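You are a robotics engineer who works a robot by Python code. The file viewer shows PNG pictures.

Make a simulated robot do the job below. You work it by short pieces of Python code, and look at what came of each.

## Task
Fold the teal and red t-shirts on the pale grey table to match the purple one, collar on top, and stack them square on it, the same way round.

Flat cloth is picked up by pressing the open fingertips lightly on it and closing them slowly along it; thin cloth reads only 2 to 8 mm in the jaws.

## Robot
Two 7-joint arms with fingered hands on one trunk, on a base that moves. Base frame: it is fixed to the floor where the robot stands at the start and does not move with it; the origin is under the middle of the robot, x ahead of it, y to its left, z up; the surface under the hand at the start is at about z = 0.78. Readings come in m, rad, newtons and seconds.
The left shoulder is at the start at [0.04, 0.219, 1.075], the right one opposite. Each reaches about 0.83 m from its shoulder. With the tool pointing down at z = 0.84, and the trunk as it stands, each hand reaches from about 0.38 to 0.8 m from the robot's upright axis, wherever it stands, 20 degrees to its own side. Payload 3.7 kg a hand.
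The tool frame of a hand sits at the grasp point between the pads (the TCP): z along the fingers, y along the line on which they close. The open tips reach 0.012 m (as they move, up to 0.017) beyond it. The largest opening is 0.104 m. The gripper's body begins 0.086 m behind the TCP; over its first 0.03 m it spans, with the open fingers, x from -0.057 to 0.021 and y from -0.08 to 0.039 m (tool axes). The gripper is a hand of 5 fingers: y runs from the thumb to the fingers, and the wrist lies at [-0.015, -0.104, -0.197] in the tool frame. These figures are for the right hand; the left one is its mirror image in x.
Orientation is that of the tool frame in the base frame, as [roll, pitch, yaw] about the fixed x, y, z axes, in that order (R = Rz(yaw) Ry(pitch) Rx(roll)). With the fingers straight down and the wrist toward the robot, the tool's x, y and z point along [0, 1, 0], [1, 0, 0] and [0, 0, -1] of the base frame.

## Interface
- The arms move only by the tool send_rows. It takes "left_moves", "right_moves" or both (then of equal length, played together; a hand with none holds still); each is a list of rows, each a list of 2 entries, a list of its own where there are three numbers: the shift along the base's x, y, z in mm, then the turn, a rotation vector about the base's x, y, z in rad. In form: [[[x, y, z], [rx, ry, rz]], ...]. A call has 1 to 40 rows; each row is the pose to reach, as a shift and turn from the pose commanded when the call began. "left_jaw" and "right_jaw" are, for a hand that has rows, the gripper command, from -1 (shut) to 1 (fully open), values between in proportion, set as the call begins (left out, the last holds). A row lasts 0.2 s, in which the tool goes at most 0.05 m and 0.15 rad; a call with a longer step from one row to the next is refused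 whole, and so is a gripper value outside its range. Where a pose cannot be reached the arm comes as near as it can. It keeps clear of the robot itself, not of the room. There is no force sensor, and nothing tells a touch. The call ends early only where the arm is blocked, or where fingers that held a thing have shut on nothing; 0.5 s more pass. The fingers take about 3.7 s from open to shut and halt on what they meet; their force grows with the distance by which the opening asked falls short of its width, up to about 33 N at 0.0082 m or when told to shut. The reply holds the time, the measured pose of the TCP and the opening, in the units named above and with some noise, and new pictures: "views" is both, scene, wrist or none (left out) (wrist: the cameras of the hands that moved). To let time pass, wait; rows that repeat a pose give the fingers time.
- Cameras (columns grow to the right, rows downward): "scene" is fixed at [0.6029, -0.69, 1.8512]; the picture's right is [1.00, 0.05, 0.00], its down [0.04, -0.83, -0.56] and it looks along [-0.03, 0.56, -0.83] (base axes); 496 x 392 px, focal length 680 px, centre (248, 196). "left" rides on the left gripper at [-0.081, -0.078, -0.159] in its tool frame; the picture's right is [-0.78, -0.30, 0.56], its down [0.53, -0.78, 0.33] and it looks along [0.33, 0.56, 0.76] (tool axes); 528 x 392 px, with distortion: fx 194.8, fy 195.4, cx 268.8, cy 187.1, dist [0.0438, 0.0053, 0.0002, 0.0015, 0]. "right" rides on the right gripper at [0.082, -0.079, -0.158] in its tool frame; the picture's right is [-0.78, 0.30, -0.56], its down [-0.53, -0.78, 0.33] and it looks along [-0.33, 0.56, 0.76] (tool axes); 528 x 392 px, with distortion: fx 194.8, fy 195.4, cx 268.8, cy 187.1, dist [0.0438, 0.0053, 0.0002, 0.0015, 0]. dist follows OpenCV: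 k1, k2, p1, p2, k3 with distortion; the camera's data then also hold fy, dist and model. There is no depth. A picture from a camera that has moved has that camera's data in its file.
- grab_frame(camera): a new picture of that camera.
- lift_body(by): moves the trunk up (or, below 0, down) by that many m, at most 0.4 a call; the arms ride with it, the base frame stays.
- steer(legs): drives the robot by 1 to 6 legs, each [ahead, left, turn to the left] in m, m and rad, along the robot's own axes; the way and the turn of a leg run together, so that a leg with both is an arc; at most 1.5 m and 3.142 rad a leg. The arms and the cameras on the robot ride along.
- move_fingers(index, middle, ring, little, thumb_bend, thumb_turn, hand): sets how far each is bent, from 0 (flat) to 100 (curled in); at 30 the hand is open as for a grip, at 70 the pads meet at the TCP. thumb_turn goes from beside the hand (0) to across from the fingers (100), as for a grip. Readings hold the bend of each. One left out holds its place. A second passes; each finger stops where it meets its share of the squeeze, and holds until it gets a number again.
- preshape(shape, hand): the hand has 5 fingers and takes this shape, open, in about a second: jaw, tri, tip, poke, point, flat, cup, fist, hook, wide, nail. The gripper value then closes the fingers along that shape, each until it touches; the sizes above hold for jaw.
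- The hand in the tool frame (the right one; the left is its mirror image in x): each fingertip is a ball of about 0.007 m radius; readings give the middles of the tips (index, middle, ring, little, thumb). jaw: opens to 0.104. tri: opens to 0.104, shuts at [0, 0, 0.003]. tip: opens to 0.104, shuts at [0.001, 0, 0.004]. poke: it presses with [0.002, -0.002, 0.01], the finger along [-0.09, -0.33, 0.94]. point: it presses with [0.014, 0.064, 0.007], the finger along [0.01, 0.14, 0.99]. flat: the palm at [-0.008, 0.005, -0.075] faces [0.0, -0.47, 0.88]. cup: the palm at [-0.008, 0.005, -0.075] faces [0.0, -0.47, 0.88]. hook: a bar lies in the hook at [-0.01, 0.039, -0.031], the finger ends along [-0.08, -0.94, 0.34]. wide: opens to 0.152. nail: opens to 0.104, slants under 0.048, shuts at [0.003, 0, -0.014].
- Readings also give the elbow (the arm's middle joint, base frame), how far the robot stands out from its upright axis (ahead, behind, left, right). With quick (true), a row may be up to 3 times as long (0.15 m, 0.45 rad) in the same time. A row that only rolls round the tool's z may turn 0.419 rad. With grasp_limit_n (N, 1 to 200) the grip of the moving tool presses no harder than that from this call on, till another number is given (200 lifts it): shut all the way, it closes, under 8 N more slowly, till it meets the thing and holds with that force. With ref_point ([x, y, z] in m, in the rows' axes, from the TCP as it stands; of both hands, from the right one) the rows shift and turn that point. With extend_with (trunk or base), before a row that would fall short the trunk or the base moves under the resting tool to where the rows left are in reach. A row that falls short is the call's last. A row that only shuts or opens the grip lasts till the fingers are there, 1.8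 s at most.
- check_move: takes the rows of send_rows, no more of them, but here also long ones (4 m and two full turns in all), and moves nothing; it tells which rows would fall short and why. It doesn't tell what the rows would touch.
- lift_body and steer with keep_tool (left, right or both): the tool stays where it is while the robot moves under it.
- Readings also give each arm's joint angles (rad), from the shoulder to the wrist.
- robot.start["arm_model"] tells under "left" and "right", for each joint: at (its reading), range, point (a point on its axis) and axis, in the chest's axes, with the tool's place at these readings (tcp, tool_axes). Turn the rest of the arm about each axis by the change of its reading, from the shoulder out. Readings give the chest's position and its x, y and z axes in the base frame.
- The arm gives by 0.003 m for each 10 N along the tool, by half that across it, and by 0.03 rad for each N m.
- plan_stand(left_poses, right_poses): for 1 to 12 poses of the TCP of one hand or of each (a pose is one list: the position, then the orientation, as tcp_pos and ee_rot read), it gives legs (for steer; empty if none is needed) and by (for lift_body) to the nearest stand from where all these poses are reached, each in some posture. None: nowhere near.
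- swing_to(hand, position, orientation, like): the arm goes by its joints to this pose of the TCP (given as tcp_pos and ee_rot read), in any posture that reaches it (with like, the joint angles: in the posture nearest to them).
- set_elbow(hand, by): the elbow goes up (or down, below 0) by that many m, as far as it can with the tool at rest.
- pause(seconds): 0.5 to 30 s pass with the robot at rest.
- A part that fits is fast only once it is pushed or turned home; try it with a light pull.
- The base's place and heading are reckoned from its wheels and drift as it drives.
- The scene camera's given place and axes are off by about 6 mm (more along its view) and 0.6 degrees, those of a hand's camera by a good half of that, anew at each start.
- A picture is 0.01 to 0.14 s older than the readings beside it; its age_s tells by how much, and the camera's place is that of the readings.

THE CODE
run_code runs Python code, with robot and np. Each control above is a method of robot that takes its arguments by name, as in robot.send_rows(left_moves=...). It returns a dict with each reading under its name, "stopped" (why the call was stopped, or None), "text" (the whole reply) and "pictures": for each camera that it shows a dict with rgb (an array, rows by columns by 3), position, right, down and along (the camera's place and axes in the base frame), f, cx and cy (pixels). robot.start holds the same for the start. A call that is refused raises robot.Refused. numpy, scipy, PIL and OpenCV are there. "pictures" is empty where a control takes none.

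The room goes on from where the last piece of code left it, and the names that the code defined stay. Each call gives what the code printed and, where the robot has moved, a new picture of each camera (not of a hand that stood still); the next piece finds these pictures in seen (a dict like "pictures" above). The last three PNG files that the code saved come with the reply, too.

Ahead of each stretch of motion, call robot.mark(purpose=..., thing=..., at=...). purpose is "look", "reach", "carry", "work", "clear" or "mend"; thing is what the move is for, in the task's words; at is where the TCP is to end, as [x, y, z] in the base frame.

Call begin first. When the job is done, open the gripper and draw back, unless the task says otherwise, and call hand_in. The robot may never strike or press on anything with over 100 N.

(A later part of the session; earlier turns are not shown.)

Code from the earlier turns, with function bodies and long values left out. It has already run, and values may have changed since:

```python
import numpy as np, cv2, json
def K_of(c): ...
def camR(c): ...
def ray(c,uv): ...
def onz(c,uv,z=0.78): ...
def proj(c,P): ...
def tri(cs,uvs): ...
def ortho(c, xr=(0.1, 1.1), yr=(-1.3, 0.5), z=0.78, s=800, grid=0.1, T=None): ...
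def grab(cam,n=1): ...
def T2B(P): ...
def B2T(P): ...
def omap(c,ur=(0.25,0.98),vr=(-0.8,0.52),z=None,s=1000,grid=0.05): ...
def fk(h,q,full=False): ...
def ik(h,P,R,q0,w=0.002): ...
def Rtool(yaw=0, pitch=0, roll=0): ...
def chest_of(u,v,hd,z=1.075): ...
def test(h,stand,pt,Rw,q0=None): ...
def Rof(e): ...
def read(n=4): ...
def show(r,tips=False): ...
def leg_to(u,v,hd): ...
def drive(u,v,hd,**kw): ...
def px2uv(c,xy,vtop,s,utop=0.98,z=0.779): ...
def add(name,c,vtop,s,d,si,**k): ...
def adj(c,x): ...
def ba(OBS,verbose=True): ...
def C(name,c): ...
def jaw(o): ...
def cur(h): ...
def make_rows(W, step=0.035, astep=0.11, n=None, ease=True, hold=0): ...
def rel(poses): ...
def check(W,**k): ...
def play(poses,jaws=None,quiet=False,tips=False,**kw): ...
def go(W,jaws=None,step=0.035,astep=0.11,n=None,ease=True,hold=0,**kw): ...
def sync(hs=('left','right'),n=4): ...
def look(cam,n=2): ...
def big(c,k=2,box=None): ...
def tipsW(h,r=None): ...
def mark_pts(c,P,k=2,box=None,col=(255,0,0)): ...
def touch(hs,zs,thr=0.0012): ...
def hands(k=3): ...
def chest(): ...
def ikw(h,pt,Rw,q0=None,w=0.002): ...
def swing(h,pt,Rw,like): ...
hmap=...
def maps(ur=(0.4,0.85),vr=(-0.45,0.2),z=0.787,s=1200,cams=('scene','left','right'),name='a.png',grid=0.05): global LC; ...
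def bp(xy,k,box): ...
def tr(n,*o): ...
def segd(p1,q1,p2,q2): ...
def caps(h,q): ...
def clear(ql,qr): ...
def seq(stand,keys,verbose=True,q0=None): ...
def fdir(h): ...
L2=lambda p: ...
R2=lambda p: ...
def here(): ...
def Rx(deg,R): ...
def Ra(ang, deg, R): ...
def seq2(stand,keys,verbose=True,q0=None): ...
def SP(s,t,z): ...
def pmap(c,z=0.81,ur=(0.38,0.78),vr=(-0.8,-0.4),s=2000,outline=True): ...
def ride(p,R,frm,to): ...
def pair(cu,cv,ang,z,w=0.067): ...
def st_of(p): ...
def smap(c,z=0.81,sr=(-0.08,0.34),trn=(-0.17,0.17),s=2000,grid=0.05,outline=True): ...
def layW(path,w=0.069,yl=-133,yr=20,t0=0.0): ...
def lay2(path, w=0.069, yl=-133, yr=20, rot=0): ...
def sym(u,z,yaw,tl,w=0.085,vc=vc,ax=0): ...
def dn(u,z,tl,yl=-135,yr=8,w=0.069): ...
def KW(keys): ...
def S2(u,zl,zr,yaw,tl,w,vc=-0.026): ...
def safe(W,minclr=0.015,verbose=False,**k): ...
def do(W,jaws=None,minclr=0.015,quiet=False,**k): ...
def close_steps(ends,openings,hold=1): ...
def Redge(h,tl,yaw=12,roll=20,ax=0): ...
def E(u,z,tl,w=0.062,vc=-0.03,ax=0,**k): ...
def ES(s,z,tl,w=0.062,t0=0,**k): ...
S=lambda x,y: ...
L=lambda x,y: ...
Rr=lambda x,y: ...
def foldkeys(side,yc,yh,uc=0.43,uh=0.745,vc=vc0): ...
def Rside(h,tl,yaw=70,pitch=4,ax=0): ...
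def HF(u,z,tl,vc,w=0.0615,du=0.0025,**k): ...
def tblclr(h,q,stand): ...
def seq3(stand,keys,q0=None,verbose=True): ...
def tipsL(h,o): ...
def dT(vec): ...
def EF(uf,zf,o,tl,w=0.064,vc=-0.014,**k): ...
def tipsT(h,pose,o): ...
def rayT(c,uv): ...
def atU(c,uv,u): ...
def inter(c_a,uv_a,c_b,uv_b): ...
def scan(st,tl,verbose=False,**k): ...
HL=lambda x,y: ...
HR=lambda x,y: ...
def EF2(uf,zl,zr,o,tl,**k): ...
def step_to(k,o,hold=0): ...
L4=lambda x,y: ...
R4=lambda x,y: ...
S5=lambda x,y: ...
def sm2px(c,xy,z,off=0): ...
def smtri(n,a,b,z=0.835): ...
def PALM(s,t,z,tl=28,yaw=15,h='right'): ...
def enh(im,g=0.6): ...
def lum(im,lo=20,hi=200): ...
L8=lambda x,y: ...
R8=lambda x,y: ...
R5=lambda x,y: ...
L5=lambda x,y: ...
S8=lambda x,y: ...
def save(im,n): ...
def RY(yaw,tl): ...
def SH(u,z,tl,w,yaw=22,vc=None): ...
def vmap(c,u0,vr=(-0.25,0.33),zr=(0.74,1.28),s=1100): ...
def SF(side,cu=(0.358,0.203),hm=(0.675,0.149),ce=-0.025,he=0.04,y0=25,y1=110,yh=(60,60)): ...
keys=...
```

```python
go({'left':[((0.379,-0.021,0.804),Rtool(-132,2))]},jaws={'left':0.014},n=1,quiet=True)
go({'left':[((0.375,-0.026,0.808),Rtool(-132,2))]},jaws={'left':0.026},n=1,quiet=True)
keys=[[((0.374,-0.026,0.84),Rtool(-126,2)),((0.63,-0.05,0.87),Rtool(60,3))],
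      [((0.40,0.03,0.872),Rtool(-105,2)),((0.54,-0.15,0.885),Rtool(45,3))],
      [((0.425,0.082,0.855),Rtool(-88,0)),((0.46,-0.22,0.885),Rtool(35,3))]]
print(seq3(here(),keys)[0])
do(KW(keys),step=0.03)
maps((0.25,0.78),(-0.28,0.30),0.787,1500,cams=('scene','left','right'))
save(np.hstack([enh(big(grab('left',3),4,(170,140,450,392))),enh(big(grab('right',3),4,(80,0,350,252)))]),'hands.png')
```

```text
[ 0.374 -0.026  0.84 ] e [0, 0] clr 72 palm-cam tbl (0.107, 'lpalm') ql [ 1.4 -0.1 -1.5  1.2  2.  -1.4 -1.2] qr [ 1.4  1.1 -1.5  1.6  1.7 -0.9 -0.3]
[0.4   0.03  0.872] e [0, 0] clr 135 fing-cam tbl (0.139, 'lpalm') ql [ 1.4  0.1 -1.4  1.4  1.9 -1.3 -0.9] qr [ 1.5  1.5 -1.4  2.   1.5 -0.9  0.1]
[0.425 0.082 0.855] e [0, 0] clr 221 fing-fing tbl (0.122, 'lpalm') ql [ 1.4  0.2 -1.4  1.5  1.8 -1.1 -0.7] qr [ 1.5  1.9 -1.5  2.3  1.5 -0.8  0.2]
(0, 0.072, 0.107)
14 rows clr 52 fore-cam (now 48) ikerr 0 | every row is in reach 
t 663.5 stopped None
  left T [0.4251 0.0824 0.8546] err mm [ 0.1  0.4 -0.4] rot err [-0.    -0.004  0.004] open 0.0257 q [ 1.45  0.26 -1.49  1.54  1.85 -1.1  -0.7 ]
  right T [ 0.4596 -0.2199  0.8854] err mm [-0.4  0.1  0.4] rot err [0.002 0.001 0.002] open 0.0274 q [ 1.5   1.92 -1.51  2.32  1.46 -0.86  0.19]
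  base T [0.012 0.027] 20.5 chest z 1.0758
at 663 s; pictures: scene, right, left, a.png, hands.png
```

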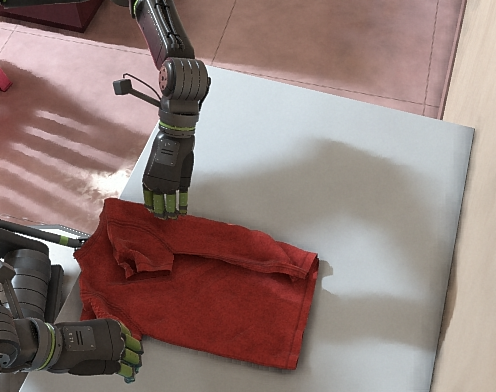

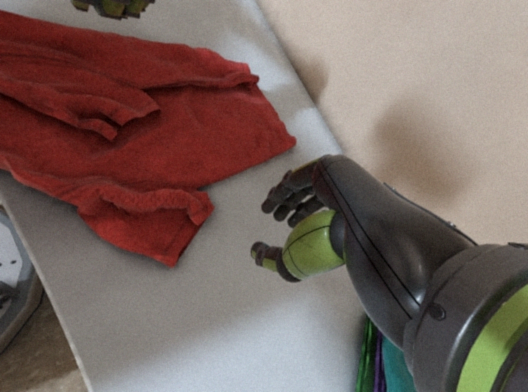

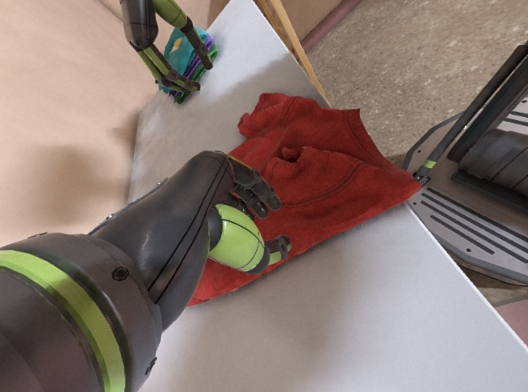

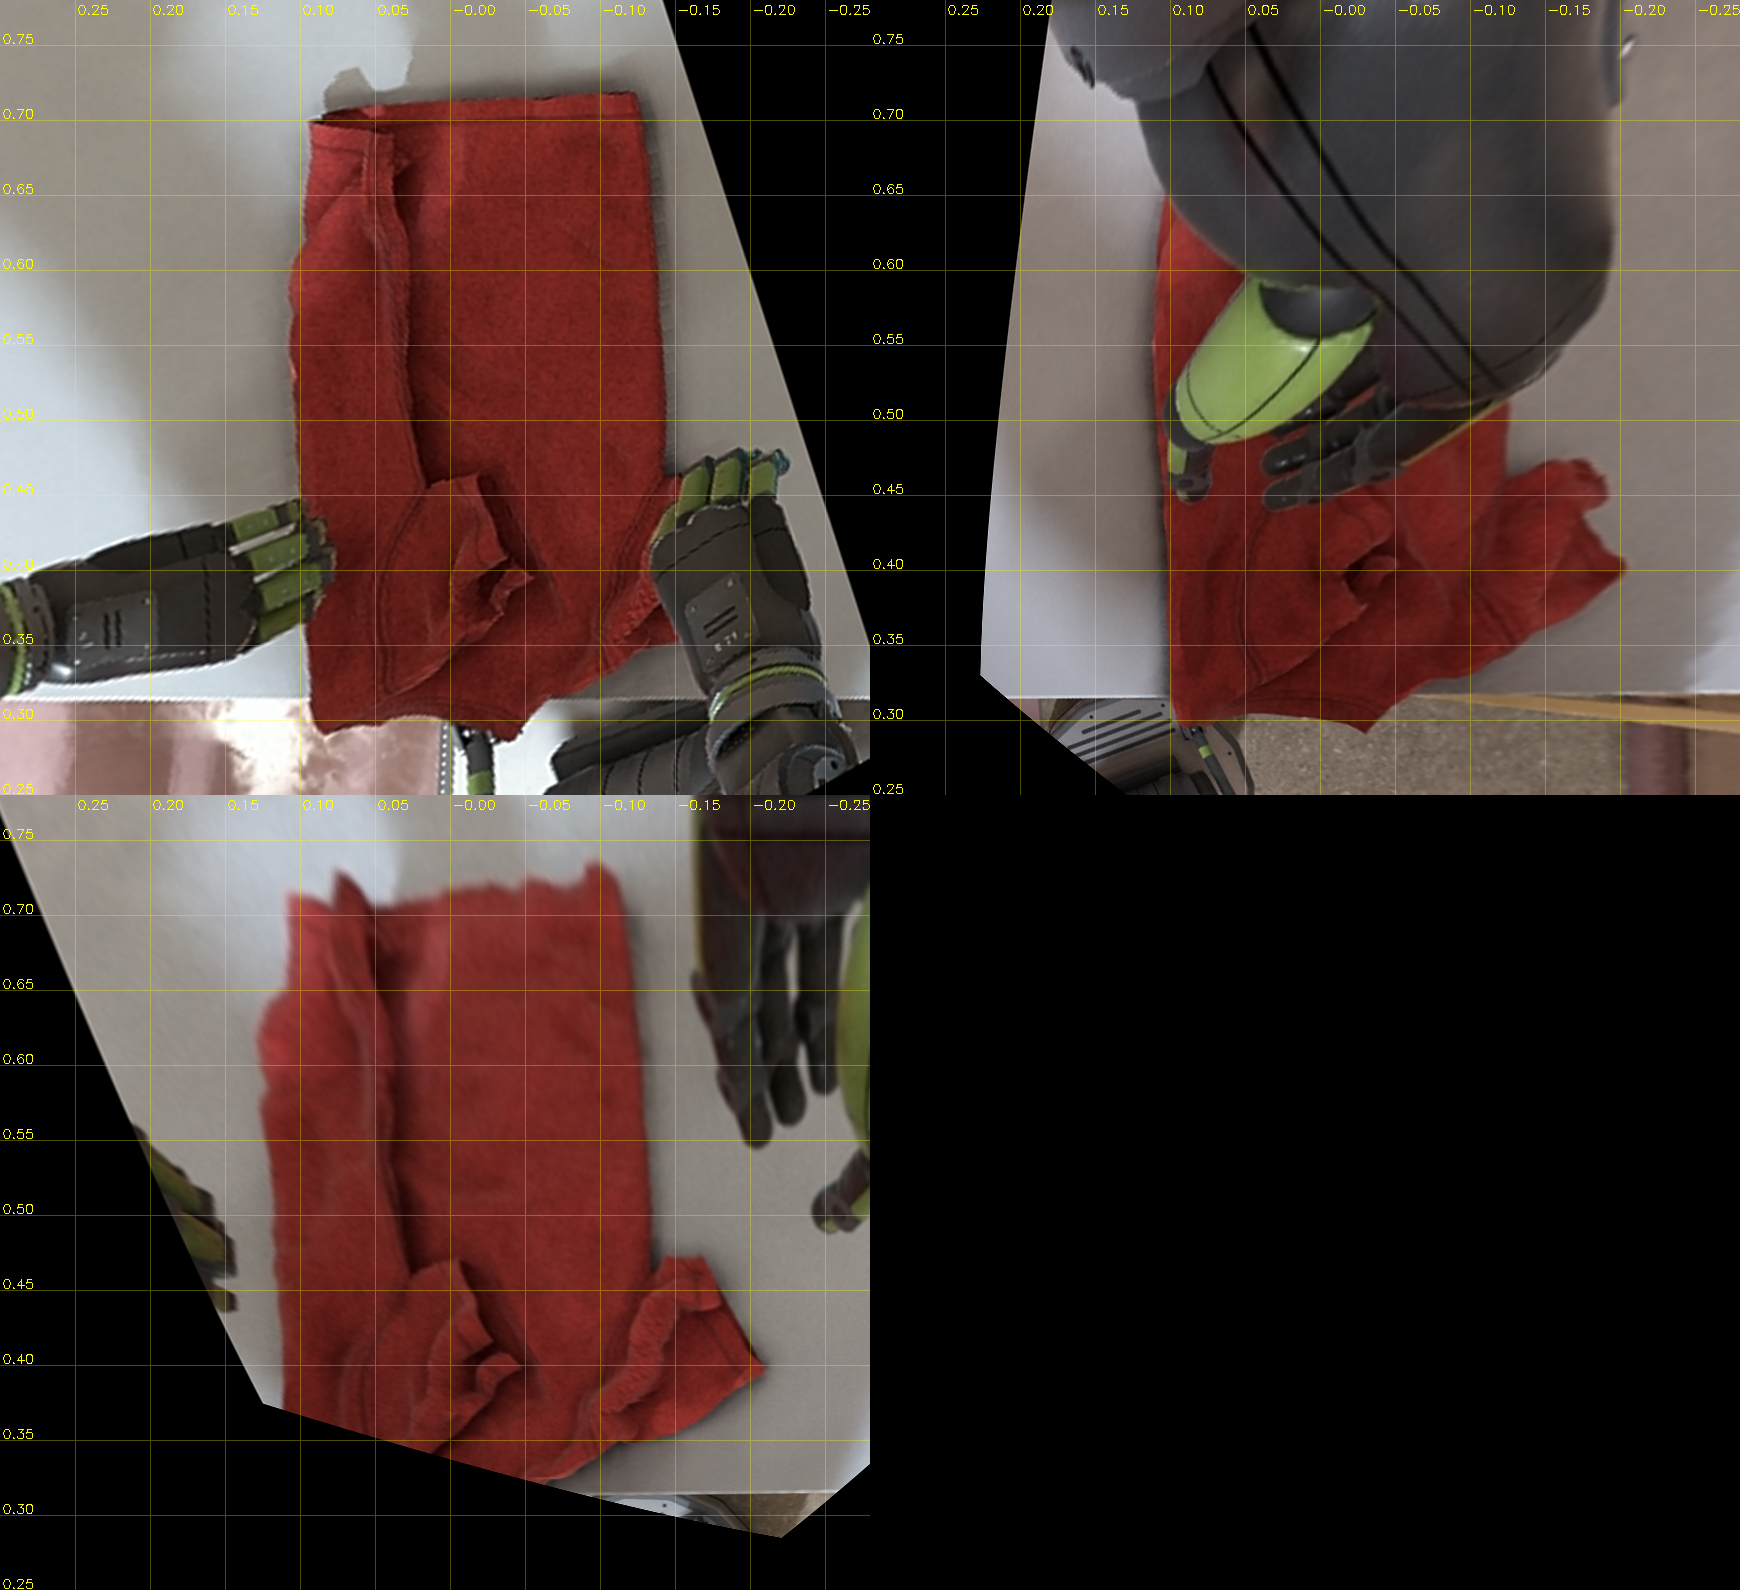

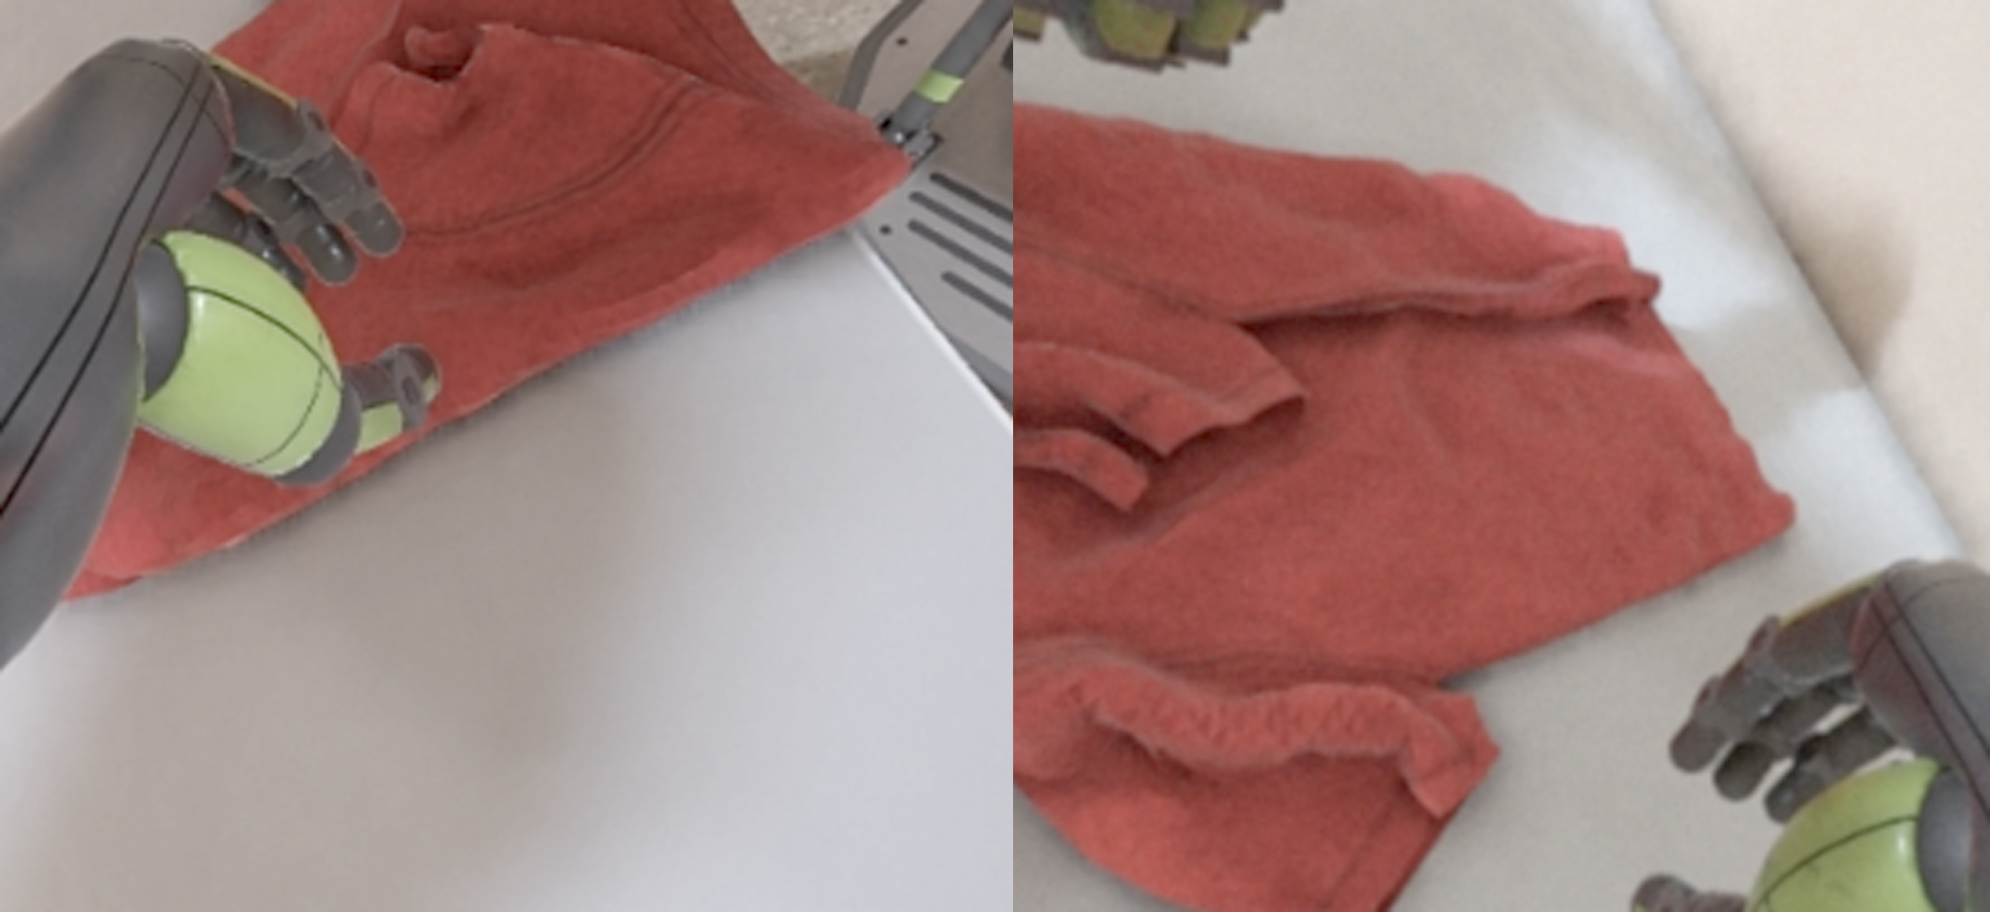

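```python
RRc=Rtool(32,4); RLh=Rtool(-68,-1)
keysR=[[((0.670,-0.1105,0.7885),RLh),((0.385,-0.180,0.789),RRc)],
      [((0.668,-0.092,0.830),Rtool(-69,2)),((0.382,-0.135,0.88),Rtool(50,2))],
      [((0.668,-0.068,0.836),Rtool(-72,6)),((0.380,-0.072,0.897),Rtool(72,2))],
      [((0.668,-0.043,0.826),Rtool(-75,12)),((0.380,-0.005,0.87),Rtool(96,2))],
      [((0.668,-0.028,0.802),Rtool(-80,22)),((0.385,0.045,0.812),Rtool(128,2))]]
for st in [(0.02,0.0,-20),(0.03,0.0,-18),(0.03,0.02,-20)]: print(st,seq3(st+(1.076,),keysR,verbose=(st[0]==0.02))[0])
```

```text
[ 0.67  -0.11   0.788] e [0, 0] clr 155 cam-fing tbl (0.055, 'rpalm') ql [ 1.4  0.4 -1.5  0.9  1.7 -0.9 -0.4] qr [ 1.2  0.8 -1.5  2.1  0.9 -0.9  0.6]
[ 0.668 -0.092  0.83 ] e [0, 0] clr 119 cam-fing tbl (0.097, 'lpalm') ql [ 1.4  0.5 -1.5  1.1  1.7 -0.9 -0.4] qr [ 1.4  0.7 -1.4  2.1  1.4 -1.   0.2]
[ 0.668 -0.068  0.836] e [0, 0] clr 104 cam-fing tbl (0.102, 'lpalm') ql [ 1.4  0.6 -1.5  1.1  1.8 -0.9 -0.5] qr [ 1.4  0.5 -1.4  1.9  1.6 -1.1 -0.2]
[ 0.668 -0.043  0.826] e [0, 0] clr 97 cam-palm tbl (0.09, 'lpalm') ql [ 1.3  0.7 -1.4  1.2  1.9 -0.8 -0.7] qr [ 1.4  0.2 -1.4  1.7  1.8 -1.2 -0.6]
[ 0.668 -0.028  0.802] e [0, 0] clr 83 cam-palm tbl (0.061, 'lpalm') ql [ 1.1  0.7 -1.2  1.1  2.1 -0.8 -1.1] qr [ 1.3 -0.1 -1.4  1.2  1.9 -1.5 -1.3]
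(0.02, 0.0, -20) (0, 0.083, 0.055)
(0.03, 0.0, -18) (0, 0.083, 0.055)
(0.03, 0.02, -20) (0, 0.083, 0.055)
at 663 s; pictures: none, as the robot has not moved
```

```python
robot.mark(purpose='reach',thing='red t-shirt',at=T2B((0.385,-0.18,0.79)).tolist())
drive(0.02,0.0,-20,keep_tool='both')
do(KW([[((0.56,0.0,0.87),Rtool(-76,0)),((0.41,-0.205,0.865),Rtool(33,4))],[((0.670,-0.1105,0.825),RLh),((0.385,-0.180,0.83),RRc)]]),jaws={'left':0.042,'right':0.044})
hmap(0.784); save(np.hstack([enh(big(grab('left',3),3,(130,20,430,330))),enh(big(grab('right',3),3,(100,20,400,330)))]),'hands.png')
```

```text
t 669.7 stopped None
  left T [0.4265 0.0793 0.8548] err mm [0. 0. 0.] rot err [0. 0. 0.] open 0.0257 q [ 1.4   1.38 -1.47  2.23  1.76 -0.94 -0.43]
  right T [ 0.4583 -0.2239  0.8851] err mm [0. 0. 0.] rot err [0. 0. 0.] open 0.0274 q [ 1.51  0.72 -1.5   1.85  1.4  -0.92  0.21]
  base T [ 0.019 -0.001] -20.5 chest z 1.077
12 rows clr 153 cam-fing (now 221) ikerr 0 | every row is in reach 
t 672.5 stopped None
  left T [ 0.6694 -0.1117  0.8249] err mm [-0.6 -1.2 -0.1] rot err [-0.002  0.005 -0.003] open 0.0409 q [ 1.43  0.48 -1.47  1.03  1.66 -0.94 -0.35]
  right T [ 0.3848 -0.1805  0.8299] err mm [-0.2 -0.5 -0.1] rot err [-0.002 -0.003 -0.   ] open 0.0432 q [ 1.37  0.78 -1.55  2.19  0.98 -0.94  0.63]
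  base T [ 0.019 -0.001] -20.4 chest z 1.0759
at 673 s; pictures: scene, right, left, hmap.png, hands.png
```

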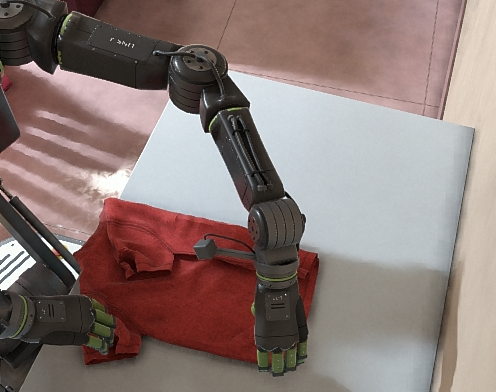

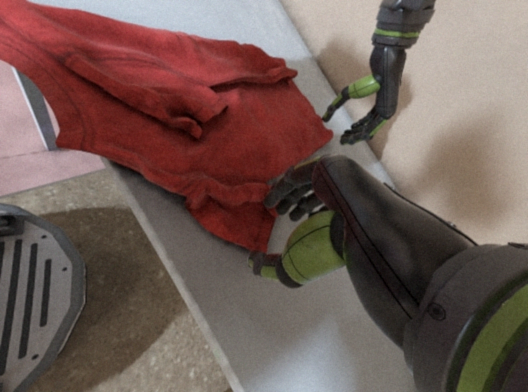

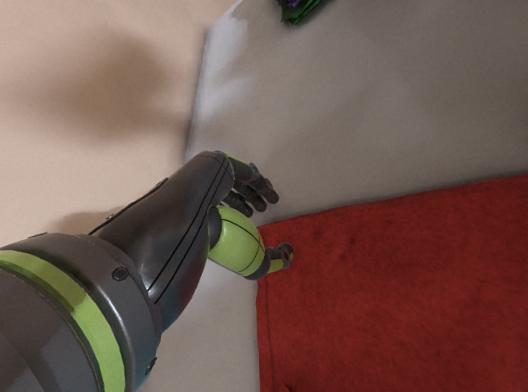

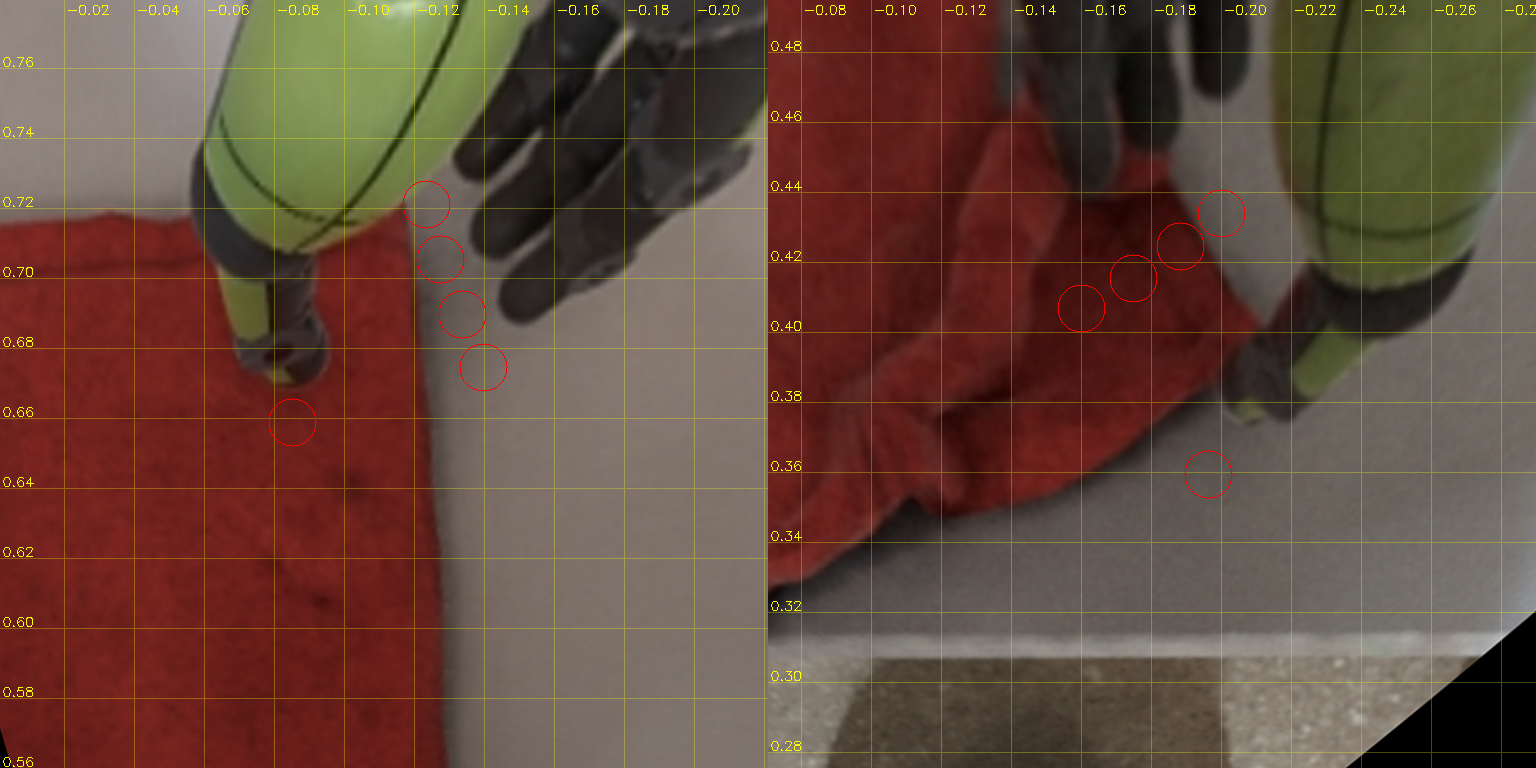

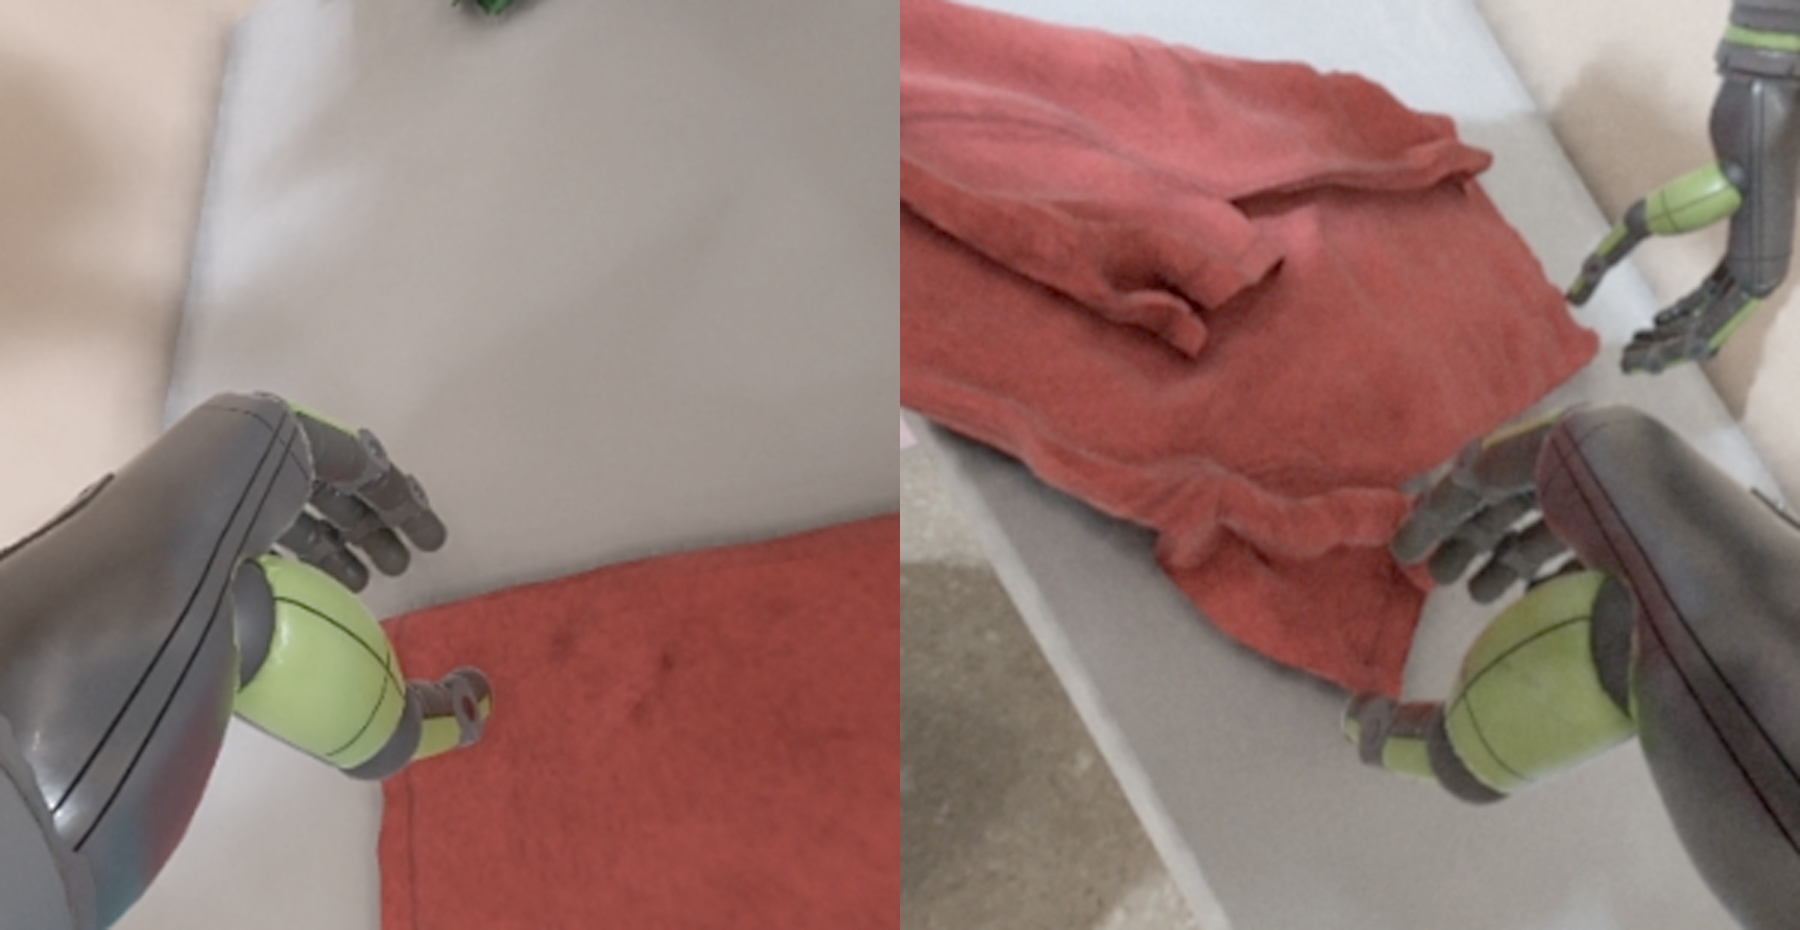

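```python
RLh=Rtool(-72,-1)
do(KW([[((0.679,-0.1095,0.7880),RLh),((0.386,-0.180,0.7897),RRc)]]),step=0.013,hold=1)
print(B2T(tipsW('left')).round(3),B2T(tipsW('right')).round(3))
close_steps({'left':((0.674,-0.094,0.7874),Rtool(-72,0)),'right':((0.388,-0.179,0.7889),Rtool(32,2))},[0.033,0.024,0.015],hold=0)
print(B2T(tipsW('left')).round(3),B2T(tipsW('right')).round(3))
save(np.hstack([enh(big(grab('left',3),4,(170,120,400,320))),enh(big(grab('right',3),4,(160,80,400,280)))]),'hands.png')
```

```text
5 rows clr 156 cam-fing (now 154) ikerr 0 | every row is in reach 
t 673.9 stopped None
  left T [ 0.6787 -0.1101  0.7887] err mm [-0.3 -0.6  0.7] rot err [ 0.001  0.003 -0.001] open 0.0413 q [ 1.36  0.42 -1.43  0.87  1.7  -0.94 -0.56]
  right T [ 0.3854 -0.1804  0.7927] err mm [-0.6 -0.4  3. ] rot err [-0.003 -0.001 -0.001] open 0.0442 q [ 1.3   0.76 -1.6   2.14  0.88 -0.88  0.64]
  base T [ 0.019 -0.001] -20.4 chest z 1.0766
[[ 0.682 -0.138  0.784]
 [ 0.697 -0.133  0.785]
 [ 0.714 -0.128  0.787]
 [ 0.729 -0.126  0.8  ]
 [ 0.67  -0.083  0.787]] [[ 0.407 -0.16   0.791]
 [ 0.416 -0.175  0.79 ]
 [ 0.425 -0.188  0.794]
 [ 0.434 -0.2    0.806]
 [ 0.36  -0.198  0.787]]
0 675.3 {'left': (0.0152, np.float64(0.7)), 'right': (0.0195, np.float64(0.7))} None
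1 676.2 {'left': (0.0231, np.float64(0.6)), 'right': (0.0224, np.float64(1.4))} None
2 677.0 {'left': (0.0168, np.float64(0.0)), 'right': (0.0165, np.float64(0.5))} None
[[ 0.671 -0.108  0.786]
 [ 0.687 -0.105  0.785]
 [ 0.704 -0.099  0.787]
 [ 0.719 -0.096  0.799]
 [ 0.672 -0.092  0.788]] [[ 0.395 -0.168  0.787]
 [ 0.405 -0.181  0.788]
 [ 0.413 -0.196  0.789]
 [ 0.424 -0.207  0.803]
 [ 0.385 -0.18   0.79 ]]
at 678 s; pictures: scene, right, left, hands.png
```

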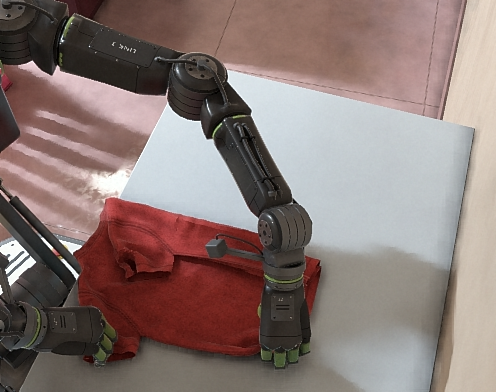

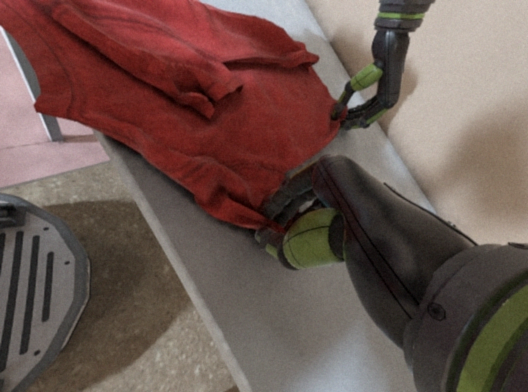

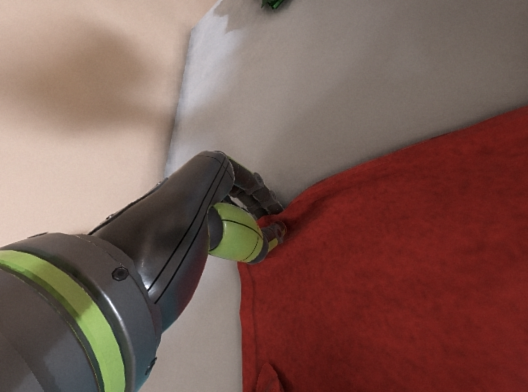

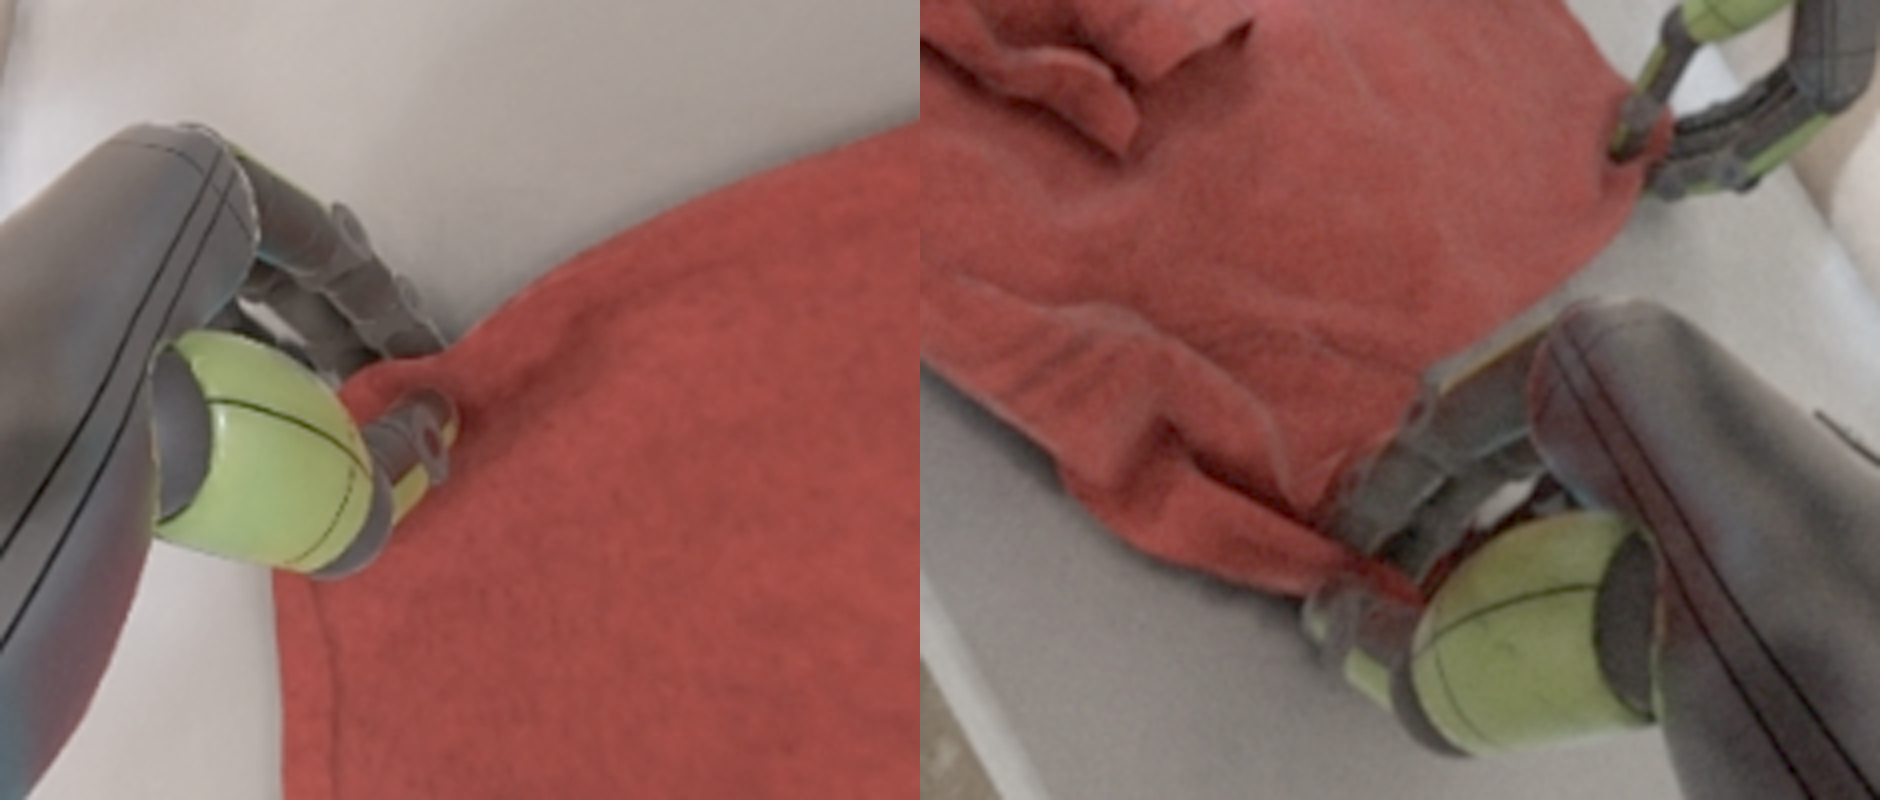

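```python
close_steps({'left':((0.673,-0.091,0.7874),Rtool(-72,0)),'right':((0.388,-0.179,0.7889),Rtool(32,2))},[0.0])
robot.mark(purpose='work',thing='red t-shirt',at=T2B((0.385,0.045,0.81)).tolist())
do(KW([[((0.674,-0.091,0.813),Rtool(-72,1)),((0.385,-0.174,0.832),Rtool(36,2))]]),step=0.014)
print(B2T(tipsW('left')).round(3),B2T(tipsW('right')).round(3))
maps((0.25,0.78),(-0.28,0.30),0.785,1500,cams=('scene','left','right'))
save(np.hstack([enh(big(grab('left',3),4,(170,120,400,320))),enh(big(grab('right',3),4,(160,80,400,280)))]),'hands.png')
```

```text
0 679.0 {'left': (0.0046, np.float64(1.1)), 'right': (0.004, np.float64(1.7))} None
4 rows clr 164 cam-fing (now 170) ikerr 0 | every row is in reach 
t 681.1 stopped None
  left T [ 0.6741 -0.0917  0.8131] err mm [ 0.1 -0.7  0.1] rot err [ 0.006 -0.003 -0.003] open 0.002 q [ 1.39  0.52 -1.43  1.03  1.71 -0.92 -0.52]
  right T [ 0.3851 -0.1753  0.8313] err mm [ 0.1 -1.3 -0.7] rot err [ 0.001  0.001 -0.001] open 0.0036 q [ 1.4   0.75 -1.57  2.14  1.09 -0.93  0.52]
  base T [ 0.019 -0.001] -20.4 chest z 1.0772
[[ 0.672 -0.105  0.808]
 [ 0.687 -0.096  0.81 ]
 [ 0.702 -0.086  0.813]
 [ 0.717 -0.083  0.826]
 [ 0.673 -0.091  0.812]] [[ 0.391 -0.164  0.828]
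 [ 0.398 -0.18   0.829]
 [ 0.406 -0.195  0.83 ]
 [ 0.415 -0.207  0.843]
 [ 0.383 -0.176  0.831]]
at 681 s; pictures: scene, right, left, a.png, hands.png
```

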